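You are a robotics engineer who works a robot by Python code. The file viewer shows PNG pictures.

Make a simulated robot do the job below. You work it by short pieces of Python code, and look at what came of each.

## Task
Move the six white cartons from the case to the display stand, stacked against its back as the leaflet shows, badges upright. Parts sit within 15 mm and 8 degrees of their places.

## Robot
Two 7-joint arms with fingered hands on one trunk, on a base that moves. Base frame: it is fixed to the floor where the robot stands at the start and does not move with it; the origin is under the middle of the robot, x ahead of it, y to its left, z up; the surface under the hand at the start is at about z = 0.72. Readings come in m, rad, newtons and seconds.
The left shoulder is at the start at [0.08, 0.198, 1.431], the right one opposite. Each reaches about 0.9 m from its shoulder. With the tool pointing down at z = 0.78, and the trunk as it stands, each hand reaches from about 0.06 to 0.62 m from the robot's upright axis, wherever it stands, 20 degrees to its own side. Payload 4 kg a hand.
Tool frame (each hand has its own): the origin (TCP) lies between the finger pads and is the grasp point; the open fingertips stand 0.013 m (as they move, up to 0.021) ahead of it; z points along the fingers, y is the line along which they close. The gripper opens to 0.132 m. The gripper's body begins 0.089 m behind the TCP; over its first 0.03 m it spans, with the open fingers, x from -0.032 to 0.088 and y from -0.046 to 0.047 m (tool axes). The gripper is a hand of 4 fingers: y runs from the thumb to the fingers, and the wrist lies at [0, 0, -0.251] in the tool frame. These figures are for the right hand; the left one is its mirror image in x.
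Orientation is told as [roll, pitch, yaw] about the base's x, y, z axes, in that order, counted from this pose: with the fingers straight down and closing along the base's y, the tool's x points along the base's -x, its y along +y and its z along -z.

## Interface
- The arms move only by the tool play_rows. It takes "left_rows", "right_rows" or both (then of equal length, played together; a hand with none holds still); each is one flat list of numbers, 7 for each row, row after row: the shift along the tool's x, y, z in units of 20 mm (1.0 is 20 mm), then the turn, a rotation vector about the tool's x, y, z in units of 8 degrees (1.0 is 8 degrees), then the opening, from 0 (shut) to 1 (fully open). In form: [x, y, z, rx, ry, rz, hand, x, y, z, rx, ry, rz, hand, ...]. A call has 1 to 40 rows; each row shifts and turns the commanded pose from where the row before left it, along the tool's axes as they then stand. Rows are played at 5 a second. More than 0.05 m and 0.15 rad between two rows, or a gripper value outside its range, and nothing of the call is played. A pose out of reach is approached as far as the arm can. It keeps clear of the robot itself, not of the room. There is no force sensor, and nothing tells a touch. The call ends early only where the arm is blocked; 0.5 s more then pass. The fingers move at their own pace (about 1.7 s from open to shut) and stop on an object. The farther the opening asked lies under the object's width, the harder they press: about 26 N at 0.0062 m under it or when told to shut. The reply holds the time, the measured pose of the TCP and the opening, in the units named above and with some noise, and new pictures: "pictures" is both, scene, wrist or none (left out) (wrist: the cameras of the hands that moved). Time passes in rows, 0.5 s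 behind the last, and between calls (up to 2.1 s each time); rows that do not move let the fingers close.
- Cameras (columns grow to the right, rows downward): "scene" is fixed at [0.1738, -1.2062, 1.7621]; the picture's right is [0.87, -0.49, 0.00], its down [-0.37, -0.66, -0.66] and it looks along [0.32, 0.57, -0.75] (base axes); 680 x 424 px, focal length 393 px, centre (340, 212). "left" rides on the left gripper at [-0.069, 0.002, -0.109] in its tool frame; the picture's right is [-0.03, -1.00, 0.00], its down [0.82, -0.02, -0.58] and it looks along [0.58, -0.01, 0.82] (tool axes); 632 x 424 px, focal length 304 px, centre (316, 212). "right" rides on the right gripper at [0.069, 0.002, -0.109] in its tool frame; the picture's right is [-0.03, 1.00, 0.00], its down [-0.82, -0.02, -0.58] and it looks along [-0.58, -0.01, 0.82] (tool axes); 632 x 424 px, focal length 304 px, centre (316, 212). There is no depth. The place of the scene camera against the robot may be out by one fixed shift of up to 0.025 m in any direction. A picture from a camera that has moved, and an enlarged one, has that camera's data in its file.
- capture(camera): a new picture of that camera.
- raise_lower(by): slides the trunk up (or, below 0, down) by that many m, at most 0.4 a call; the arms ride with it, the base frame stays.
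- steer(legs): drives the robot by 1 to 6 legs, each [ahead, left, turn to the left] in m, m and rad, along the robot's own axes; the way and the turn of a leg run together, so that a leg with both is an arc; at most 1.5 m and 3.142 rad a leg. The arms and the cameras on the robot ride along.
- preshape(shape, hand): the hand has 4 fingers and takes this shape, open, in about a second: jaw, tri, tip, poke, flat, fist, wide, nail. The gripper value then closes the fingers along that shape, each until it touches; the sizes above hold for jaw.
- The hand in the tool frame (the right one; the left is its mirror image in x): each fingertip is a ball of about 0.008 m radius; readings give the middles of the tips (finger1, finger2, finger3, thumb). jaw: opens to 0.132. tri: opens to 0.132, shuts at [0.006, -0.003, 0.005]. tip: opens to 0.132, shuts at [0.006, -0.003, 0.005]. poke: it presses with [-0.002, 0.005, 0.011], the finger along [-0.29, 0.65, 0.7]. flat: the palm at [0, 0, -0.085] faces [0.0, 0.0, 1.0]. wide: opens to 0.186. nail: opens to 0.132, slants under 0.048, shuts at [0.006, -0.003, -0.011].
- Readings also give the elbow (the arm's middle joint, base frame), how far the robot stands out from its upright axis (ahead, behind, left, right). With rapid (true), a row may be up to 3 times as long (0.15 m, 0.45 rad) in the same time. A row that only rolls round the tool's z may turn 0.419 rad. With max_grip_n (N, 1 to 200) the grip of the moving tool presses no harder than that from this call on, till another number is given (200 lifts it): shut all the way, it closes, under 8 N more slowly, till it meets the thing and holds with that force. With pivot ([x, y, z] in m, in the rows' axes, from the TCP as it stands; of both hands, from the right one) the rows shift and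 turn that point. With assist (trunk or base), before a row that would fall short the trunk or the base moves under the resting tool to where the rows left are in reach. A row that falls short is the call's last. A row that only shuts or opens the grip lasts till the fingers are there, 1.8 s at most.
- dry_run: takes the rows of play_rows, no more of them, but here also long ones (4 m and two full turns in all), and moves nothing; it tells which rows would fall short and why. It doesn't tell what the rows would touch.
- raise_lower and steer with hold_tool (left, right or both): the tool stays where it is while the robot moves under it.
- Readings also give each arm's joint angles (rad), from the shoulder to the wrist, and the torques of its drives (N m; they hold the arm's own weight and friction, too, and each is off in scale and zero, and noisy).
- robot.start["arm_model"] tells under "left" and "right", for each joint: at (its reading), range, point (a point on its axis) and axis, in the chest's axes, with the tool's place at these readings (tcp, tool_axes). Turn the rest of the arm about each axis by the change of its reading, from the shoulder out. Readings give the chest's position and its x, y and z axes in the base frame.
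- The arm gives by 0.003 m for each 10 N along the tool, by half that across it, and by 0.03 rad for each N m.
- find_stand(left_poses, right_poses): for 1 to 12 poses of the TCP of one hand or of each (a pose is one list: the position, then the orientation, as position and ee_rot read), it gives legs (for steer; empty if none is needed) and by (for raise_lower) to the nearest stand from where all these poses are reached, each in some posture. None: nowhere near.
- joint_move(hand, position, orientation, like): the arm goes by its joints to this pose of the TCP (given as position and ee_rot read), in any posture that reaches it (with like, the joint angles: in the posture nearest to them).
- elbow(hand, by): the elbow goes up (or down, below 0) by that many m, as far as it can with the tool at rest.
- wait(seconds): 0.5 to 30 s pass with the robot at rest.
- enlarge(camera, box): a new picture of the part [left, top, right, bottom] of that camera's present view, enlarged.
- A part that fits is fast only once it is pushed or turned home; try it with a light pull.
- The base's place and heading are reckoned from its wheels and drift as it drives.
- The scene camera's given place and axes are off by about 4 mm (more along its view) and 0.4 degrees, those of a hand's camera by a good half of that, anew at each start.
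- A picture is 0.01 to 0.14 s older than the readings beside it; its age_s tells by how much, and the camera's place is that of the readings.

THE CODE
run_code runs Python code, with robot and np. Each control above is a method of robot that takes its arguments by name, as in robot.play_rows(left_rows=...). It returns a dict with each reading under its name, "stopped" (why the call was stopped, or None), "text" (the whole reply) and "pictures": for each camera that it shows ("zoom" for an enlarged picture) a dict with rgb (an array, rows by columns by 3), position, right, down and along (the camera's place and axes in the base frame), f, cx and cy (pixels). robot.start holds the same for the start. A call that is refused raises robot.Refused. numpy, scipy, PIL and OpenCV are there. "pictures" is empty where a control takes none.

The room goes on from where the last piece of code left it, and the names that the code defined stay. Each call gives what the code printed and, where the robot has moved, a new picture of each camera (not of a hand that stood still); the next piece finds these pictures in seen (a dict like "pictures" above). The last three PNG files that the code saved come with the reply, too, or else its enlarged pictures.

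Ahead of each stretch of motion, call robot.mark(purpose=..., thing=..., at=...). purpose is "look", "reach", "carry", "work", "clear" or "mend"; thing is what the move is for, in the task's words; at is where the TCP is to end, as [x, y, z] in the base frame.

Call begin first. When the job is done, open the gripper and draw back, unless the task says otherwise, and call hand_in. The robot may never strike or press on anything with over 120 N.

Request:
begin()

```text
The code runs in /workdir/runs/start0.
time: 0.0
left_position: [0.3408, 0.3286, 0.9873]
left_ee_rot: [0.0, 0.003, 0.0]
left_gripper_width: 0.132
left_shape: jaw
left_fingertips: [[-0.0175, 0.0739, 0.0054], [0.018, 0.0743, 0.005], [0.0177, -0.0745, 0.0045], [-0.0183, -0.0737, 0.0045]]
left_joint angles: [0.466, -0.731, 1.166, 1.482, 2.176, 2.475, -3.002]
left_joint torques: [0.73, 2.77, 11.04, 6.16, 0.02, -0.17, 0.14]
left_elbow: [0.0714, 0.1928, 1.1678]
right_position: [0.3682, -0.2748, 0.9877]
right_ee_rot: [0.001, 0.001, 0.001]
right_gripper_width: 0.1319
right_shape: jaw
right_fingertips: [[0.0179, 0.0751, 0.0046], [-0.0175, 0.0736, 0.0049], [-0.0178, -0.0745, 0.0051], [0.018, -0.0744, 0.0051]]
right_joint angles: [0.262, -0.698, 1.152, 1.47, 0.976, -2.491, -0.857]
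right_joint torques: [0.0, 4.1, 10.07, 5.35, -0.08, -0.03, 0.01]
right_elbow: [0.0794, -0.1957, 1.1658]
trunk travel left (down, up): [-0.84, 0.0]
robot x, y, heading: [-0.0004, -0.0016, -0.003]
stands out: [0.435, 0.275, 0.412, 0.357]
chest position: [0.0005, 0.001, 1.4301]
chest axes: [[1.0, 0.0, -0.0009], [0.0, 1.0, -0.0001], [0.0009, 0.0001, 1.0]]
at 0 s; pictures: scene, right, left
```

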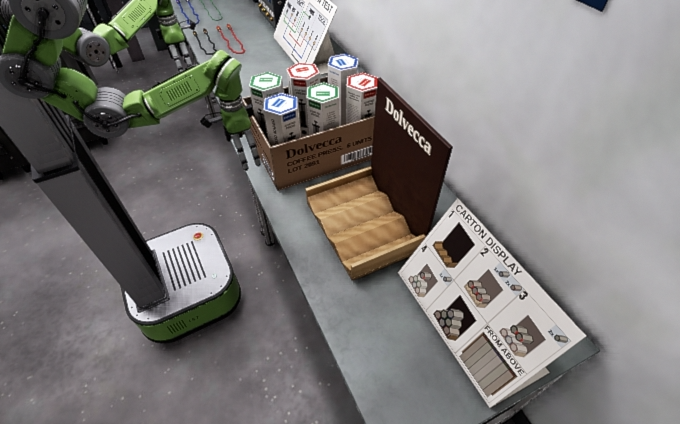

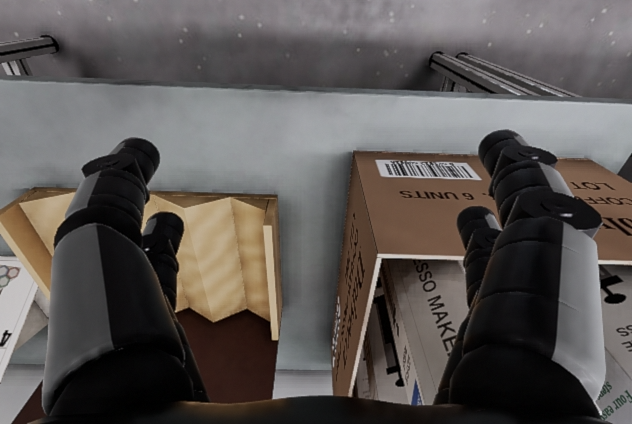

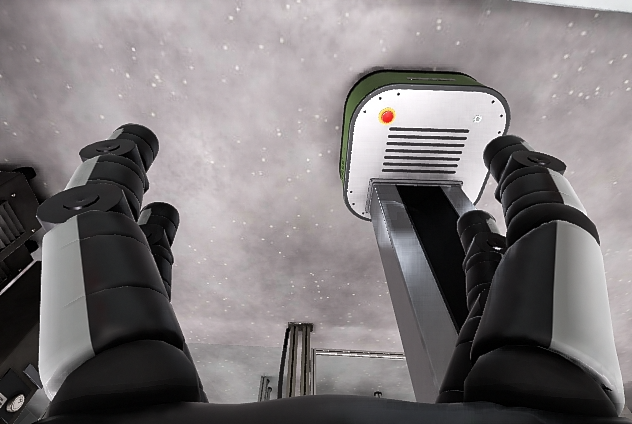

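```python
from PIL import Image
import json
print(robot.start.keys())
print(json.dumps(robot.start['arm_model'],default=str))
for k,v in robot.start['pictures'].items():
    print(k,{a:b for a,b in v.items() if a!='rgb'})
def zoom(cam,box,name):
    r=robot.enlarge(camera=cam,box=box)
    p=r['pictures']['zoom']
    Image.fromarray(p['rgb']).save(name)
    print(name,p['rgb'].shape,{a:b for a,b in p.items() if a!='rgb'})
    return p
z1=zoom('scene',[390,190,600,415],'z1.png')
z2=zoom('scene',[235,40,405,200],'z2.png')
z3=zoom('scene',[295,70,465,290],'z3.png')
```

```text
dict_keys(['stopped', 'text', 'time', 'left_position', 'left_ee_rot', 'left_gripper_width', 'left_shape', 'left_fingertips', 'left_joint angles', 'left_joint torques', 'left_elbow', 'right_position', 'right_ee_rot', 'right_gripper_width', 'right_shape', 'right_fingertips', 'right_joint angles', 'right_joint torques', 'right_elbow', 'trunk travel left (down, up)', 'robot x, y, heading', 'stands out', 'chest position', 'chest axes', 'pictures', 'arm_model'])
{"left": {"at": [0.46635, -0.73059, 1.16623, 1.48109, 2.17643, 2.47453, -3.00214], "range": [[-1.8675, 1.8675], [-1.15192, 2.16421], [-0.45379, 1.65806], [0.03491, 2.56563], [-2.86234, 2.86234], [-2.86234, 2.86234], [-3.00197, 3.00197]], "point": [[0.0786, 0.1974, 0.1003], [0.0787, 0.1975, 0.0002], [-0.0213, 0.1471, -0.125], [0.0713, 0.1936, -0.2619], [0.1643, 0.2404, -0.2626], [0.3386, 0.3282, -0.1921], [0.3386, 0.3282, -0.2621]], "axis": [[-0.0009, -0.0001, 1.0], [0.4496, -0.8932, 0.0004], [0.4496, -0.8932, 0.0004], [0.4496, -0.8932, 0.0004], [-0.84, -0.4229, -0.3398], [-0.858, 0.1203, 0.4994], [-0.0009, -0.0001, 1.0]], "slides": [false, false, false, false, false, false, false], "tcp": [0.3388, 0.3282, -0.4435], "tool_axes": [[-1.0, 0.0, -0.0009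], [0.0, 1.0, 0.0001], [0.0009, 0.0001, -1.0]]}, "right": {"at": [0.26162, -0.69726, 1.15174, 1.47027, 0.97634, -2.49006, -0.85608], "range": [[-1.8675, 1.8675], [-1.15192, 2.16421], [-0.45379, 1.65806], [0.03491, 2.56563], [-2.86234, 2.86234], [-2.86234, 2.86234], [-3.00197, 3.00197]], "point": [[0.0786, -0.1976, 0.1002], [0.0787, -0.1976, 0.0002], [-0.0253, -0.1697, -0.1286], [0.0773, -0.1971, -0.2636], [0.1778, -0.2241, -0.2635], [0.3657, -0.2744, -0.1914], [0.3658, -0.2744, -0.2614]], "axis": [[0.0009, 0.0001, -1.0], [-0.2587, -0.966, -0.0003], [-0.2587, -0.966, -0.0003], [-0.2587, -0.966, -0.0003], [0.9058, -0.2427, 0.3474], [0.5684, -0.6541, -0.4991], [0.0013, -0.0005, -1.0]], "slides": [false, false, false, false, false, false, false], "tcp": [0.366, -0.2745, -0.4428], "tool_axes": [[-1.0, -0.0003, -0.0013], [-0.0003, 1.0, -0.0005], [0.0013, -0.0005, -1.0]]}}
scene {'position': array([ 0.1738, -1.2062,  1.7621]), 'right': array([ 0.8717, -0.4901,  0.    ]), 'down': array([-0.369 , -0.6563, -0.6581]), 'along': array([ 0.3225,  0.5737, -0.7529]), 'f': 393.1, 'cx': 340.0, 'cy': 212.0, 'age_s': 0.098}
right {'position': array([ 0.2978, -0.2733,  1.0978]), 'right': array([ 2.380e-02,  9.997e-01, -7.000e-04]), 'down': array([ 0.8166, -0.0191,  0.577 ]), 'along': array([ 0.5768, -0.0143, -0.8168]), 'f': 303.6, 'cx': 316.0, 'cy': 212.0, 'age_s': 0.107}
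left {'position': array([0.4094, 0.3304, 1.0946]), 'right': array([ 2.510e-02, -9.997e-01,  8.000e-04]), 'down': array([-0.8146, -0.0201,  0.5796]), 'along': array([-0.5795, -0.0151, -0.8149]), 'f': 303.6, 'cx': 316.0, 'cy': 212.0, 'age_s': 0.093}
z1.png (424, 680, 3) {'position': array([ 0.1738, -1.2062,  1.7621]), 'right': array([ 0.8717, -0.4901,  0.    ]), 'down': array([-0.369 , -0.6563, -0.6581]), 'along': array([ 0.3225,  0.5737, -0.7529]), 'f': 740.7, 'cx': 47.9, 'cy': 41.5, 'age_s': 0.098}
z2.png (424, 680, 3) {'position': array([ 0.1738, -1.2062,  1.7621]), 'right': array([ 0.8717, -0.4901,  0.    ]), 'down': array([-0.369 , -0.6563, -0.6581]), 'along': array([ 0.3225,  0.5737, -0.7529]), 'f': 1041.6, 'cx': 393.0, 'cy': 455.8, 'age_s': 0.098}
z3.png (424, 680, 3) {'position': array([ 0.1738, -1.2062,  1.7621]), 'right': array([ 0.8717, -0.4901,  0.    ]), 'down': array([-0.369 , -0.6563, -0.6581]), 'along': array([ 0.3225,  0.5737, -0.7529]), 'f': 757.6, 'cx': 262.9, 'cy': 273.7, 'age_s': 0.098}
at 0 s; pictures: z1.png, z2.png, z3.png
```

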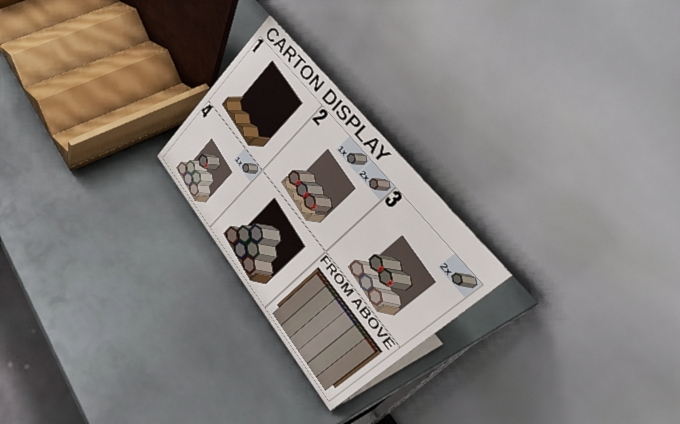

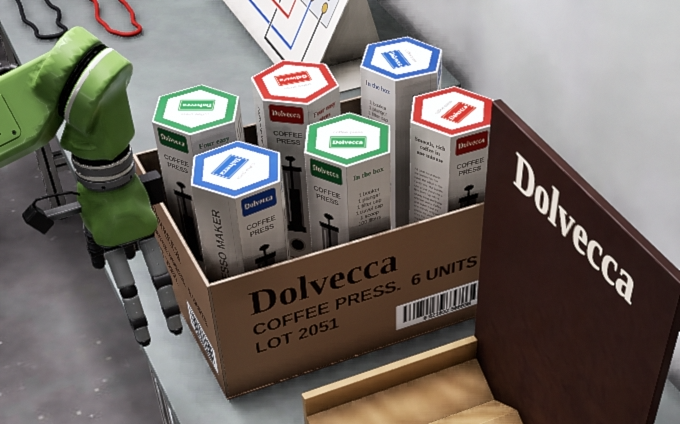

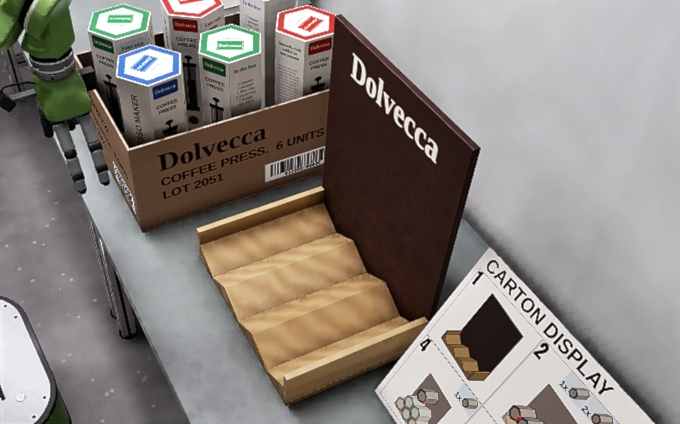

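```python
z4=zoom('scene',[400,245,513,316],'z4.png')
z5=zoom('scene',[410,285,523,356],'z5.png')
z6=zoom('scene',[465,300,578,371],'z6.png')
```

```text
z4.png (424, 680, 3) {'position': array([ 0.1738, -1.2062,  1.7621]), 'right': array([ 0.8717, -0.4901,  0.    ]), 'down': array([-0.369 , -0.6563, -0.6581]), 'along': array([ 0.3225,  0.5737, -0.7529]), 'f': 2347.3, 'cx': -355.7, 'cy': -197.1, 'age_s': 0.098}
z5.png (424, 680, 3) {'position': array([ 0.1738, -1.2062,  1.7621]), 'right': array([ 0.8717, -0.4901,  0.    ]), 'down': array([-0.369 , -0.6563, -0.6581]), 'along': array([ 0.3225,  0.5737, -0.7529]), 'f': 2347.3, 'cx': -415.4, 'cy': -435.9, 'age_s': 0.098}
z6.png (424, 680, 3) {'position': array([ 0.1738, -1.2062,  1.7621]), 'right': array([ 0.8717, -0.4901,  0.    ]), 'down': array([-0.369 , -0.6563, -0.6581]), 'along': array([ 0.3225,  0.5737, -0.7529]), 'f': 2347.3, 'cx': -743.9, 'cy': -525.5, 'age_s': 0.098}
at 0 s; pictures: z4.png, z5.png, z6.png
```

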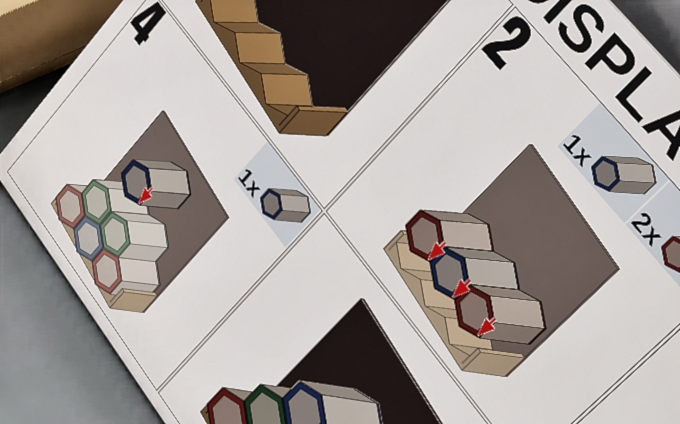

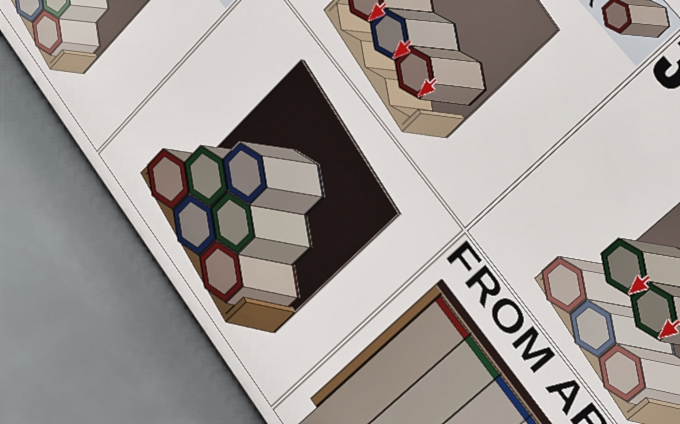

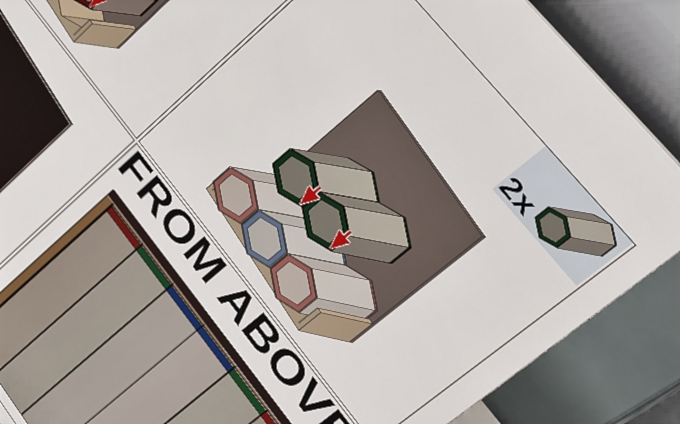

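```python
import cv2
def mosaic(cam,x0,y0,x1,y1,S=6,W=680,H=424):
    # returns a mosaic at S x of region
    out=np.zeros((int((y1-y0)*S),int((x1-x0)*S),3),np.uint8)
    base=robot.capture(camera=cam)['pictures'][cam]
    f0,cx0,cy0=base['f'],base['cx'],base['cy']
    W=base['rgb'].shape[1];H=base['rgb'].shape[0]
    w=W/S;h=H/S
    ys=np.arange(y0,y1,h-4);xs=np.arange(x0,x1,w-4)
    for y in ys:
        for x in xs:
            xx=min(x,W-w-1);yy=min(y,H-h-1)
            p=robot.enlarge(camera=cam,box=[int(xx),int(yy),int(xx+w+0.99),int(yy+h+0.99)])['pictures']['zoom']
            k=S*f0/p['f']
            # zoom pixel coordinate u (continuous; centre of px i = i+.5) -> mosaic
            A=np.array([[k,0,(cx0-x0)*S-k*p['cx']+0.5*k-0.5],[0,k,(cy0-y0)*S-k*p['cy']+0.5*k-0.5]])
            wimg=cv2.warpAffine(p['rgb'],A,(out.shape[1],out.shape[0]),flags=cv2.INTER_LINEAR)
            m=cv2.warpAffine(np.ones(p['rgb'].shape[:2],np.uint8)*255,A,(out.shape[1],out.shape[0]),flags=cv2.INTER_LINEAR)
            m=cv2.erode(m,np.ones((3,3),np.uint8))>250
            out[m]=wimg[m]
    c=dict(base);c['rgb']=out;c['f']=f0*S;c['cx']=(cx0-x0)*S;c['cy']=(cy0-y0)*S
    return c
L=mosaic('scene',390,190,600,415)
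src=np.float32([[458,198],[586,337],[491,406],[398,272]])
src=(src-[390,190])*6
dst=np.float32([[20,20],[1380,20],[1380,1000],[20,1000]])
Hh=cv2.getPerspectiveTransform(np.float32(src),dst)
Image.fromarray(cv2.warpPerspective(L['rgb'],Hh,(1400,1020))).save('leaf.png')
C=mosaic('scene',235,40,405,200)
Image.fromarray(C['rgb']).save('case.png')
St=mosaic('scene',295,70,465,290)
Image.fromarray(St['rgb']).save('stand.png')
```

```text
at 0 s; pictures: leaf.png, case.png, stand.png
```

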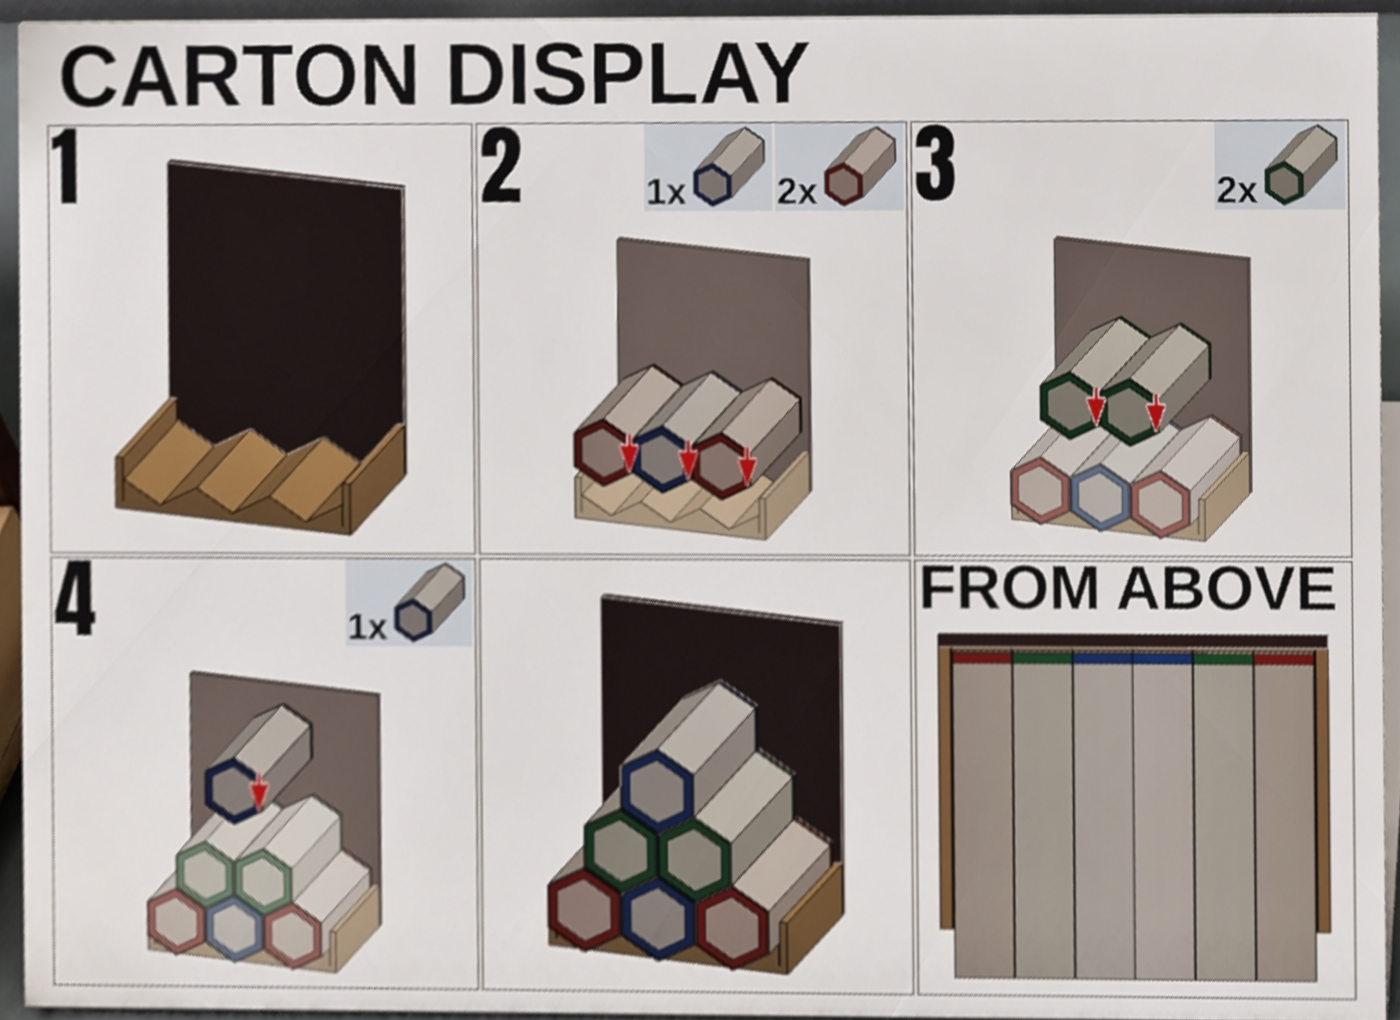

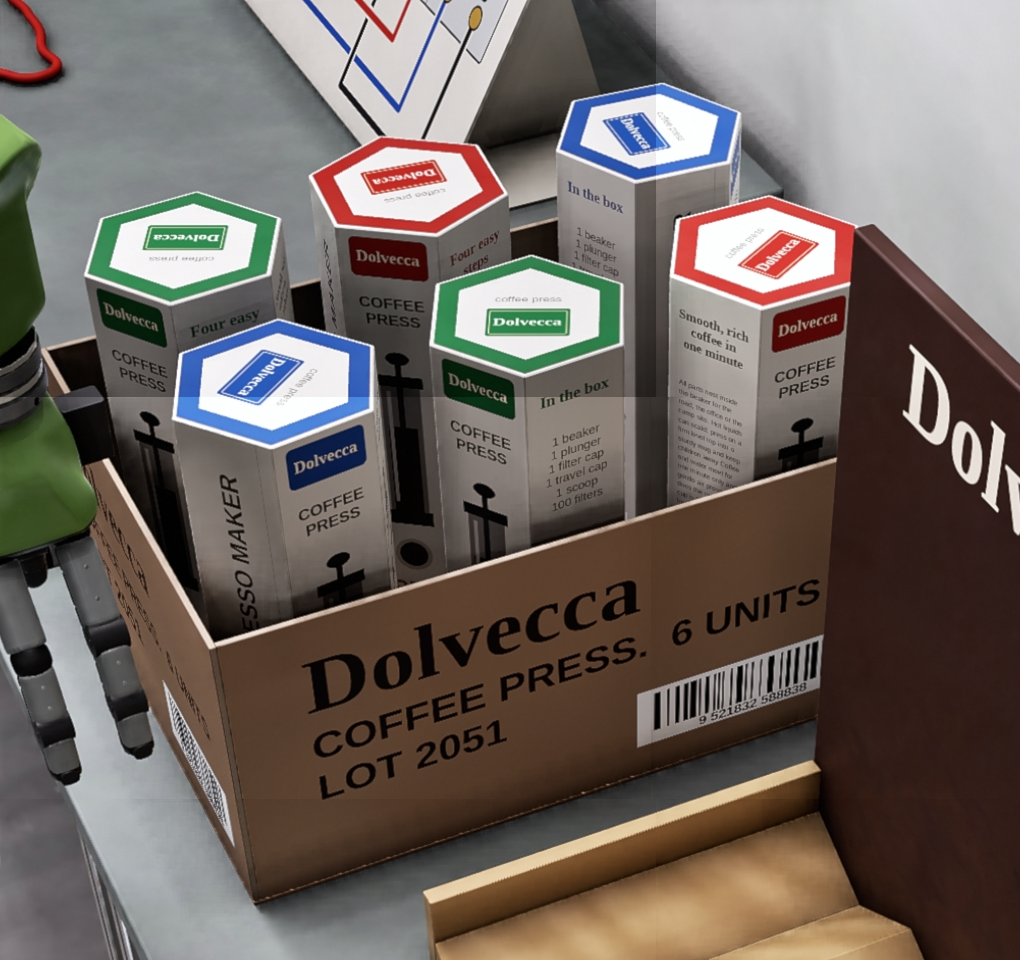

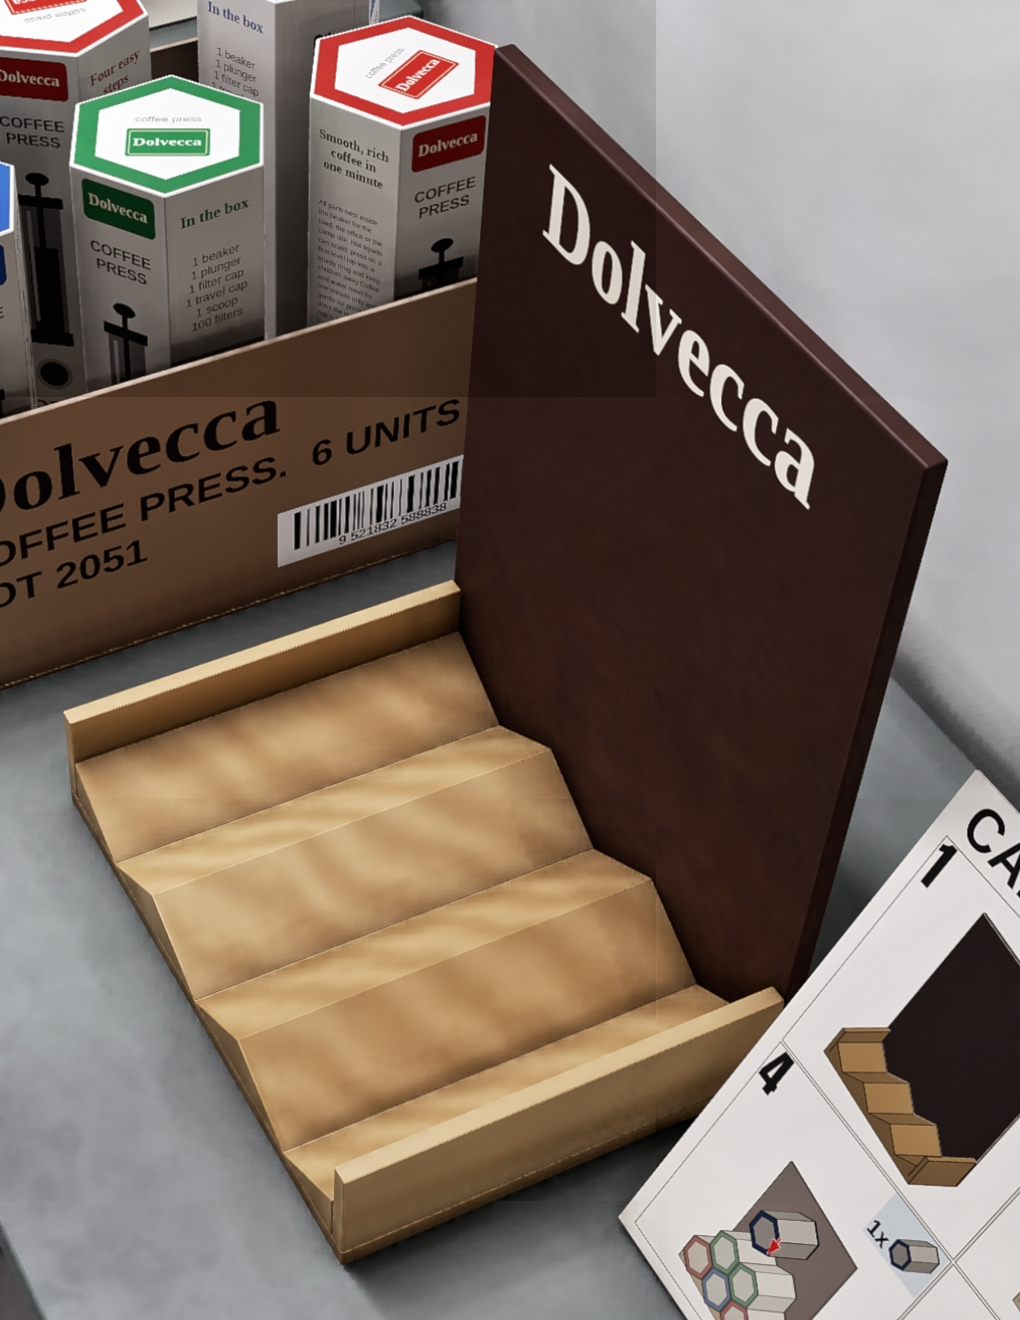

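```python
np.set_printoptions(precision=4,suppress=True,linewidth=160)
def ray(c,u,v):
    d=c['along']+c['right']*(u-c['cx'])/c['f']+c['down']*(v-c['cy'])/c['f']
    return d/np.linalg.norm(d)
def hitz(c,u,v,z):
    d=ray(c,u,v);return c['position']+d*(z-c['position'][2])/d[2]
def proj(c,p):
    q=np.asarray(p)-c['position'];a=q@c['along']
    return np.stack([c['cx']+c['f']*(q@c['right'])/a,c['cy']+c['f']*(q@c['down'])/a],-1)
def tri(*obs):
    A=np.zeros((3,3));b=np.zeros(3)
    for c,u,v in obs:
        d=ray(c,u,v);M=np.eye(3)-np.outer(d,d);A+=M;b+=M@c['position']
    p=np.linalg.solve(A,b)
    return p,[float(np.linalg.norm(np.cross(p-c['position'],ray(c,u,v)))) for c,u,v in obs]
Rm=mosaic('right',0,0,632,424,S=2)
Image.fromarray(Rm['rgb']).save('r.png')
Hm=mosaic('scene',150,0,280,160)
Image.fromarray(Hm['rgb']).save('h.png')
for n,uv in dict(FL=(73,803),FR=(345,1265)).items(): print(n,hitz(St,*uv,0.72))
print('case FR',hitz(C,256,903,0.72))
for uv in [(117,862),(197,999),(284,1153),(499,725),(592,848),(695,985)]: print(hitz(St,*uv,0.73))
hexes=dict(G1=[(197,191),(281,218),(270,277),(172,307),(85,276),(101,219)],
B1=[(279,319),(375,346),(375,414),(274,450),(174,419),(179,353)],
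R1=[(382,136),(476,144),(510,192),(439,237),(337,227),(309,177)],
G2=[(531,254),(624,284),(624,346),(526,378),(430,344),(437,283)],
B2=[(660,82),(741,112),(730,163),(637,183),(556,151),(572,101)],
R2=[(769,195),(859,225),(852,282),(760,309),(669,274),(678,221)])
for n,h in hexes.items():
    P=np.array([hitz(C,*uv,0.97) for uv in h]);c=P.mean(0)
    print(n,c,np.linalg.norm(P-c,axis=1),np.degrees(np.arctan2(*(P-c)[:,[1,0]].T)).round(1))
```

```text
FL [ 0.5366 -0.3205  0.72  ]
FR [ 0.5166 -0.6742  0.72  ]
case FR [ 0.471  -0.2071  0.72  ]
[ 0.5349 -0.383   0.73  ]
[ 0.5281 -0.4938  0.73  ]
[ 0.5198 -0.6056  0.73  ]
[ 0.7881 -0.3985  0.73  ]
[ 0.7808 -0.5089  0.73  ]
[ 0.7731 -0.6204  0.73  ]
G1 [0.5902 0.1063 0.97  ] [0.0681 0.0671 0.0669 0.0684 0.0666 0.0666] [  61.     2.   -60.5 -118.6 -179.1  120.3]
B1 [ 0.5803 -0.0589  0.97  ] [0.0675 0.0672 0.0683 0.0674 0.0665 0.0682] [  64.8    5.2  -57.2 -114.7 -175.6  123.9]
R1 [0.7464 0.1056 0.97  ] [0.0667 0.0668 0.0666 0.068  0.0672 0.0666] [  79.8   22.4  -37.2  -99.6 -158.6  142.2]
G2 [ 0.7435 -0.0671  0.97  ] [0.0679 0.0668 0.0676 0.0683 0.0667 0.0671] [  61.1    0.6  -60.3 -119.1  180.   119.7]
B2 [0.9169 0.0893 0.97  ] [0.0681 0.0674 0.0673 0.0676 0.0672 0.0666] [  54.1   -6.6  -67.6 -126.5  173.5  112.6]
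R2 [ 0.9063 -0.0756  0.97  ] [0.0669 0.0682 0.0642 0.0672 0.0663 0.0641] [  56.    -3.3  -64.3 -123.8  175.3  117.8]
at 0 s; pictures: r.png, h.png
```

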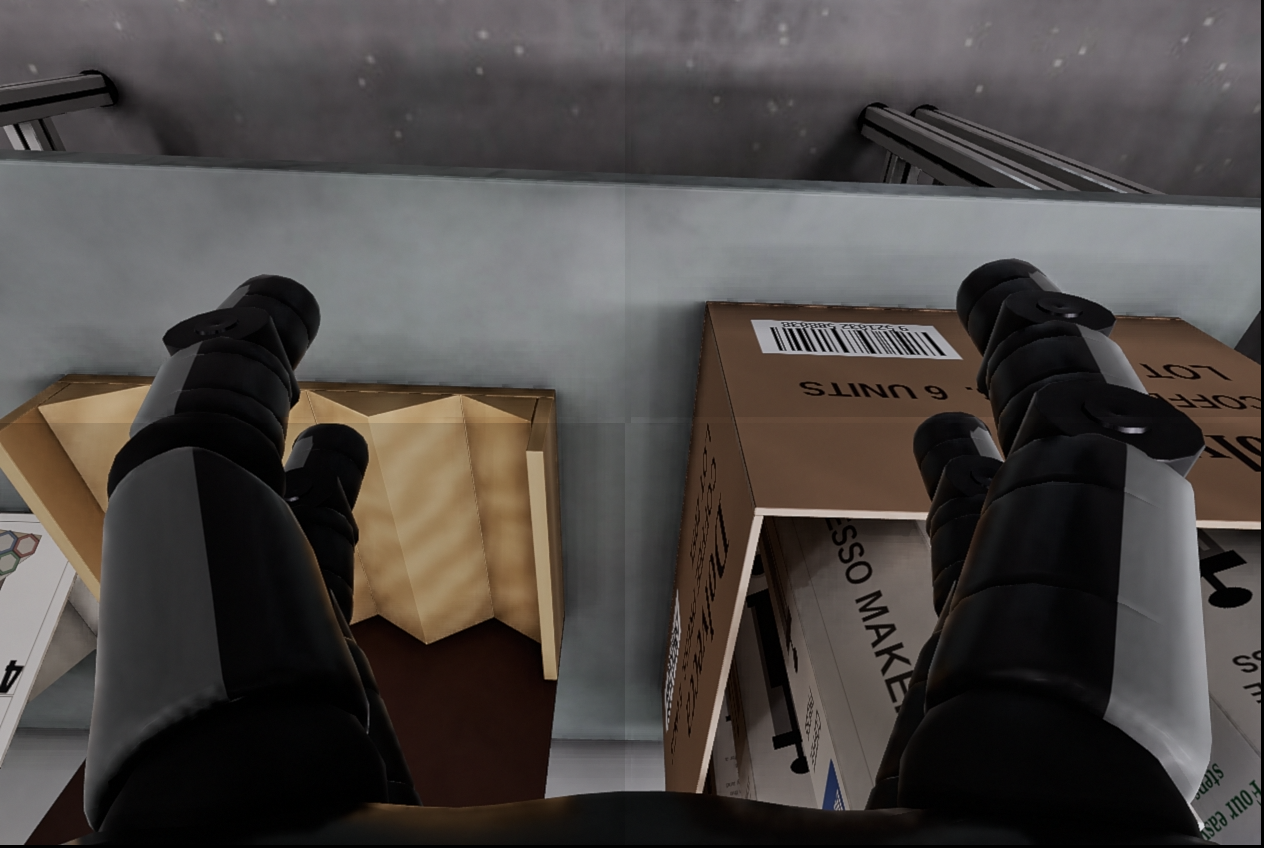

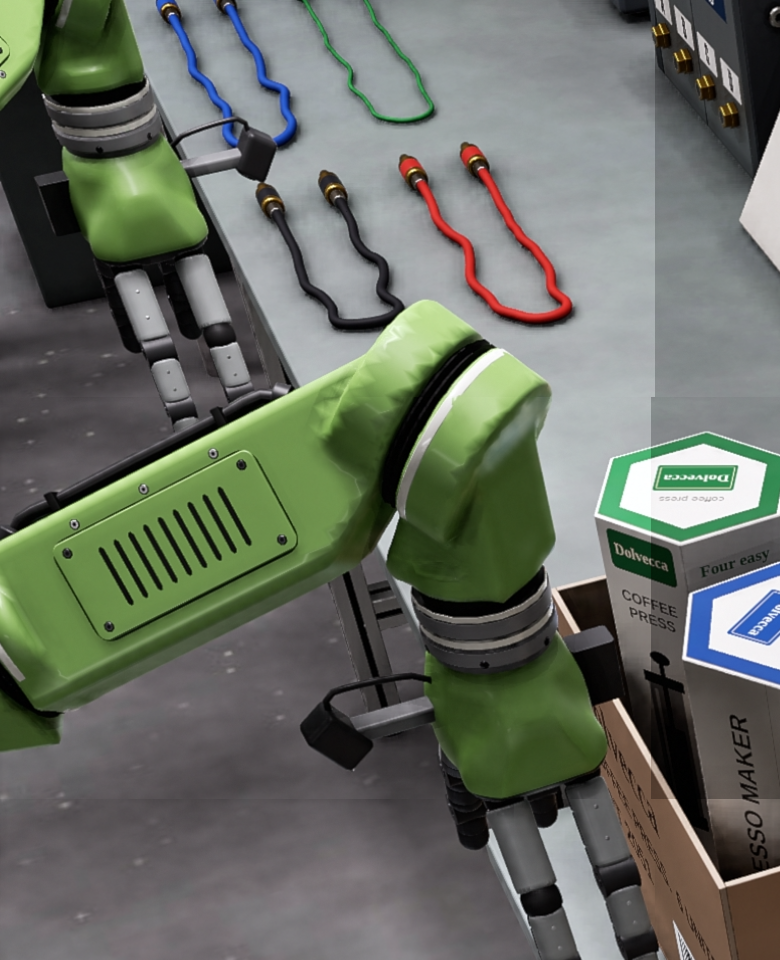

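```python
from scipy.spatial.transform import Rotation as Rot
from scipy.optimize import least_squares
R0=np.diag([-1.,1,-1])
def rot_of(e): return Rot.from_euler('xyz',e).as_matrix()@R0
def eul_of(R): return Rot.from_matrix(R@R0.T).as_euler('xyz')
pairs=dict(FLb=((St,73,803),(Rm,556,390)),railF=((St,65,712),(Rm,543,451)),railB=((St,452,580),(Rm,557,680)),
g1f=((St,117,862),(Rm,461,395)),g1b=((St,499,725),(Rm,494,618)),rf=((St,155,895),(Rm,371,416)),rb=((St,551,748),(Rm,428,644)),
cb=((C,256,903),(Rm,707,302)),ct=((C,213,645),(Rm,755,509)),FRb=((St,345,1265),(Rm,64,375)))
for k,o in pairs.items(): print(k,*tri(*o))
s=robot.start
F=mosaic('scene',195,95,285,185)
im=F['rgb'].copy()
for h in ['right','left']:
    Rr=rot_of(s[h+'_ee_rot']);
    for t in s[h+'_fingertips']:
        p=np.array(s[h+'_position'])+Rr@np.array(t);uv=proj(F,p);print(h,uv)
        cv2.circle(im,tuple(int(x) for x in uv),14,(255,0,0),1)
Image.fromarray(cv2.resize(im,None,fx=2,fy=2,interpolation=cv2.INTER_CUBIC)).save('f.png')
```

```text
FLb [ 0.5293 -0.3325  0.7316] [0.0032400869571616083, 0.003240086957161523]
railF [ 0.5288 -0.3322  0.8058] [0.004910185053640511, 0.004910185053640516]
railB [ 0.7801 -0.3467  0.8031] [0.006171072188941088, 0.00617107218894121]
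g1f [ 0.5255 -0.3967  0.7439] [0.004408869898766023, 0.004408869898766152]
g1b [ 0.7757 -0.4123  0.7411] [0.005549445843600067, 0.005549445843599931]
rf [ 0.5235 -0.4496  0.7707] [0.004354757485324216, 0.0043547574853240135]
rb [ 0.7739 -0.4659  0.7702] [0.0061628032050663265, 0.006162803205066438]
cb [ 0.4612 -0.2292  0.7407] [0.0039076075176242096, 0.003907607517624132]
ct [ 0.4619 -0.228   0.9336] [0.0070063799192728645, 0.00700637991927259]
FRb [ 0.5104 -0.6797  0.7287] [0.0031916675786761027, 0.0031916675786758477]
right [214.071  290.3554]
right [280.3118 271.2235]
right [386.8943 439.4633]
right [317.0992 464.0992]
left [ -72.9377 -215.052 ]
left [-127.0915 -202.9539]
left [-67.8572 -99.8768]
left [ -10.9554 -115.1379]
at 0 s; pictures: f.png
```

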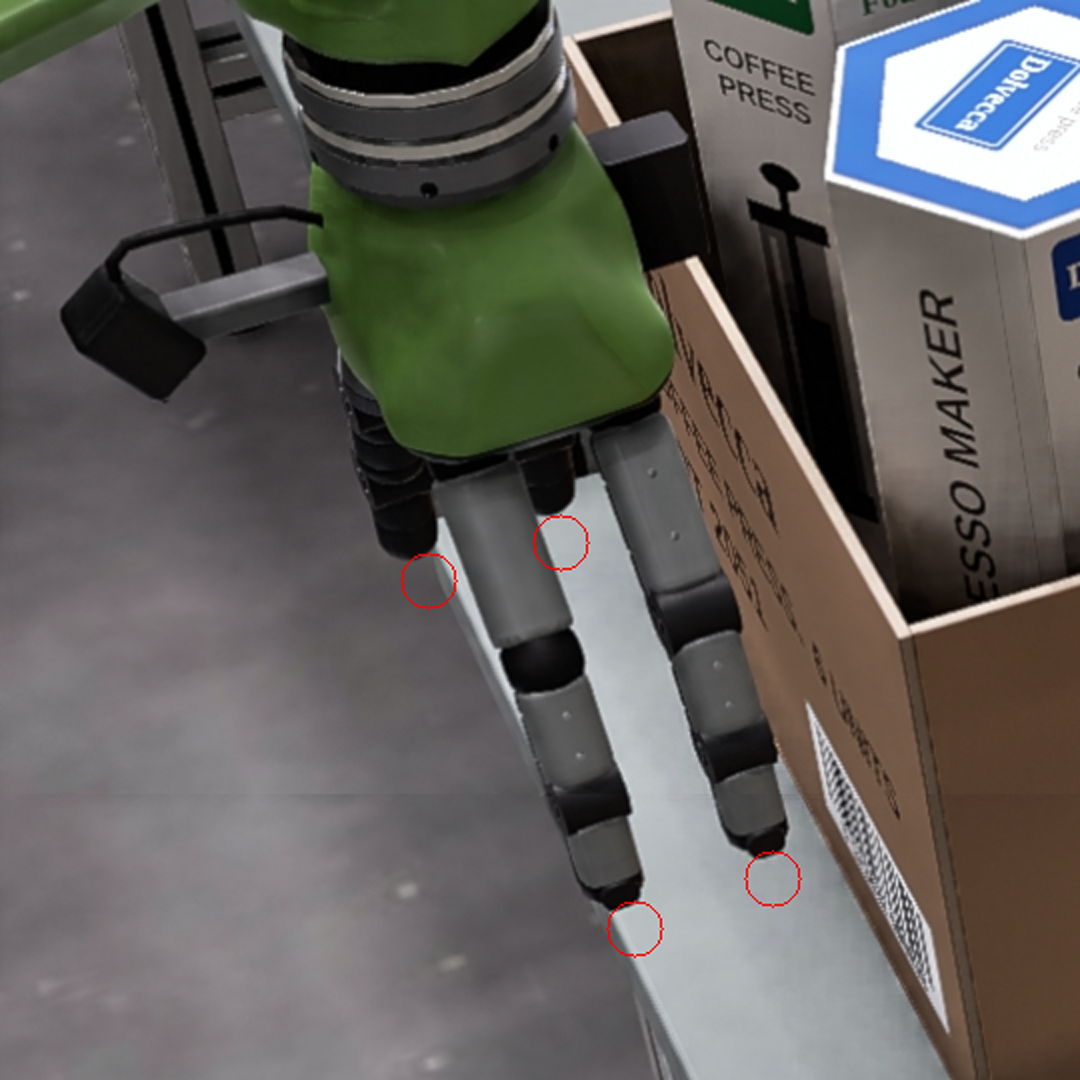

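```python
def adj(c,dp,dr):
    c=dict(c);Rr=Rot.from_rotvec(dr).as_matrix()
    c['position']=c['position']+dp
    for k in ['right','down','along']: c[k]=Rr@c[k]
    return c
Rr=rot_of(s['right_ee_rot'])
tipsW=[np.array(s['right_position'])+Rr@np.array(t) for t in s['right_fingertips']]
tipobs=[(203.5,264),(273.5,243.5),(379,414),(306,440)]
names=list(pairs)
def res(x):
    ds,rs,dr,rr=x[:3],x[3:6],x[6:9],x[9:12];P=x[12:].reshape(-1,3)
    r=[ds/0.015,rs/0.005,dr/0.002,rr/0.003]
    for n,p in zip(names,P):
        (c1,u1,v1),(c2,u2,v2)=pairs[n]
        r.append((proj(adj(c1,ds,rs),p)-[u1,v1])/2.0)
        r.append((proj(adj(c2,dr,rr),p)-[u2,v2])/1.5)
    for p,o in zip(tipsW,tipobs): r.append((proj(adj(F,ds,rs),p)-o)/4)
    D=dict(zip(names,P))
    zt=(D['FLb'][2]+D['FRb'][2]+D['cb'][2])/3
    r.append(np.array([D['FLb'][2]-zt,D['FRb'][2]-zt,D['cb'][2]-zt,D['railF'][2]-D['railB'][2],D['g1f'][2]-D['g1b'][2],D['rf'][2]-D['rb'][2]])/0.001)
    r.append((D['cb']-D['ct'])[:2]/0.001);r.append((D['FLb']-D['railF'])[:2]/0.001)
    r.append([(zt-0.72)/0.005])
    return np.concatenate(r)
x0=np.concatenate([np.zeros(12)]+[tri(*pairs[n])[0] for n in names])
sol=least_squares(res,x0);x=sol.x
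print(x[:12],sol.cost);print(res(x).round(1))
for n,p in zip(names,x[12:].reshape(-1,3)):print(n,p)
DS,RS=x[:3].copy(),x[3:6].copy()
Ca=adj(C,DS,RS);Sta=adj(St,DS,RS)
Pd=dict(zip(names,x[12:].reshape(-1,3)))
zg=Pd['g1f'][2]
for uv in [(117,862),(197,999),(284,1153),(499,725),(592,848),(695,985)]: print(hitz(Sta,*uv,zg))
for z in [1.0,1.02]:
  for n,h in hexes.items():
    P=np.array([hitz(Ca,*uv,z) for uv in h]);c=P.mean(0)
    print(n,c,np.linalg.norm(P-c,axis=1).mean()*np.sqrt(3))
```

```text
[-0.0001 -0.003  -0.0125 -0.0017 -0.0003 -0.0002  0.0013  0.0005  0.0008  0.0002  0.0014  0.0005] 5.52062155156575
[-0.  -0.2 -0.8 -0.3 -0.1 -0.   0.6  0.2  0.4  0.1  0.5  0.2 -0.  -1.5 -0.8 -0.6 -0.1 -0.2 -0.2  0.1  0.2 -0.1  0.1 -0.4 -0.2  0.1 -0.   0.3  0.1 -0.2 -0.1
 -0.3 -0.4 -0.2 -0.3  0.4  0.2  0.5  0.4 -0.1  0.   0.5 -0.2  0.  -0.2  1.1  0.6  0.5  0.1  0.2  0.3 -0.2  0.4  0.  -0.4  0.4 -0.1 -0.3  0.6 -0.6 -0.7  0.4
  0.3 -0.2 -0.1 -0.4  0.1  0.5  0.  -0.1  0.1]
FLb [ 0.5331 -0.3351  0.72  ]
railF [ 0.5331 -0.335   0.7943]
railB [ 0.7834 -0.3495  0.7945]
g1f [ 0.5293 -0.4007  0.7321]
g1b [ 0.7792 -0.4157  0.7322]
rf [ 0.5266 -0.4547  0.761 ]
rb [ 0.7774 -0.4697  0.7614]
cb [ 0.4668 -0.2272  0.7209]
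ct [ 0.4667 -0.2277  0.9212]
FRb [ 0.5121 -0.6867  0.721 ]
[ 0.5296 -0.4005  0.7321]
[ 0.5229 -0.5095  0.7321]
[ 0.5149 -0.6194  0.7321]
[ 0.7789 -0.4157  0.7321]
[ 0.7718 -0.5243  0.7321]
[ 0.7644 -0.634   0.7321]
G1 [0.5671 0.0282 1.    ] 0.109827353290257
B1 [ 0.5578 -0.1274  1.    ] 0.11027580395928979
R1 [0.7145 0.0276 1.    ] 0.1093494518882209
G2 [ 0.712  -0.1351  1.    ] 0.11012306622224002
B2 [0.8755 0.0122 1.    ] 0.10999908773836402
R2 [ 0.8657 -0.143   1.    ] 0.10810494343937821
G1 [ 0.5566 -0.0049  1.02  ] 0.10689692118528499
B1 [ 0.5476 -0.1563  1.02  ] 0.1073334062173553
R1 [ 0.7001 -0.0054  1.02  ] 0.10643177122967463
G2 [ 0.6976 -0.1637  1.02  ] 0.10718474385456234
B2 [ 0.8568 -0.0204  1.02  ] 0.10706407338566253
R2 [ 0.8473 -0.1714  1.02  ] 0.10522046896676035
at 0 s; pictures: none, as the robot has not moved
```

```python
Ra=adj(Rm,x[6:9],x[9:12])
for uv in [(0,160),(632,183),(1260,207)]: print('edge',hitz(Ra,*uv,0.72))
for uv in [(0,150),(632,174),(1260,198)]: print('edge2',hitz(Ra,*uv,0.72))
for uv in [(875,105),(928,106),(100,72),(862,125),(115,100)]: print('leg',hitz(Ra,*uv,0.0))
print('case FL top',hitz(Ca,46,348,0.921))
d=tri((Sta,932,466),(Sta,932,466.1))
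# back panel top: vertical above the rail's back end
for z in [1.10,1.12,1.14,1.16]: print(z,hitz(Sta,497,47,z),hitz(Sta,925,468,z))
Sc=mosaic('scene',0,100,340,424,S=3);Sca=adj(Sc,DS,RS)
Image.fromarray(Sc['rgb']).save('sc.png')
Lm=mosaic('left',0,0,632,424,S=2)
Image.fromarray(Lm['rgb']).save('l.png')
def topview(c,z,x0,x1,y0,y1,px=2000):
    xs=np.arange(x1,x0,-1/px);ys=np.arange(y1,y0,-1/px)
    X,Y=np.meshgrid(xs,ys,indexing='ij')
    uv=proj(c,np.stack([X,Y,np.full_like(X,z)],-1)).astype(np.float32)-0.5
    return cv2.remap(c['rgb'],uv[...,0],uv[...,1],cv2.INTER_CUBIC)
Image.fromarray(topview(Ca,1.013,0.46,0.96,-0.25,0.1)).save('top.png')
```

```text
edge [ 0.3686 -0.6439  0.72  ]
edge [ 0.39   -0.2752  0.72  ]
edge [0.4129 0.1068 0.72  ]
edge2 [ 0.3633 -0.6405  0.72  ]
edge2 [ 0.3849 -0.275   0.72  ]
edge2 [0.4075 0.1037 0.72  ]
leg [0.4517 0.1155 0.    ]
leg [0.4551 0.2015 0.    ]
leg [ 0.3768 -1.1117  0.    ]
leg [0.4807 0.1003 0.    ]
leg [ 0.416  -1.1082  0.    ]
case FL top [0.4883 0.0912 0.921 ]
1.1 [ 0.8271 -0.2896  1.1   ] [ 0.8015 -0.6634  1.1   ]
1.12 [ 0.807  -0.3179  1.12  ] [ 0.7822 -0.6802  1.12  ]
1.14 [ 0.7869 -0.3462  1.14  ] [ 0.7629 -0.697   1.14  ]
1.16 [ 0.7668 -0.3745  1.16  ] [ 0.7435 -0.7138  1.16  ]
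at 0 s; pictures: sc.png, l.png, top.png
```

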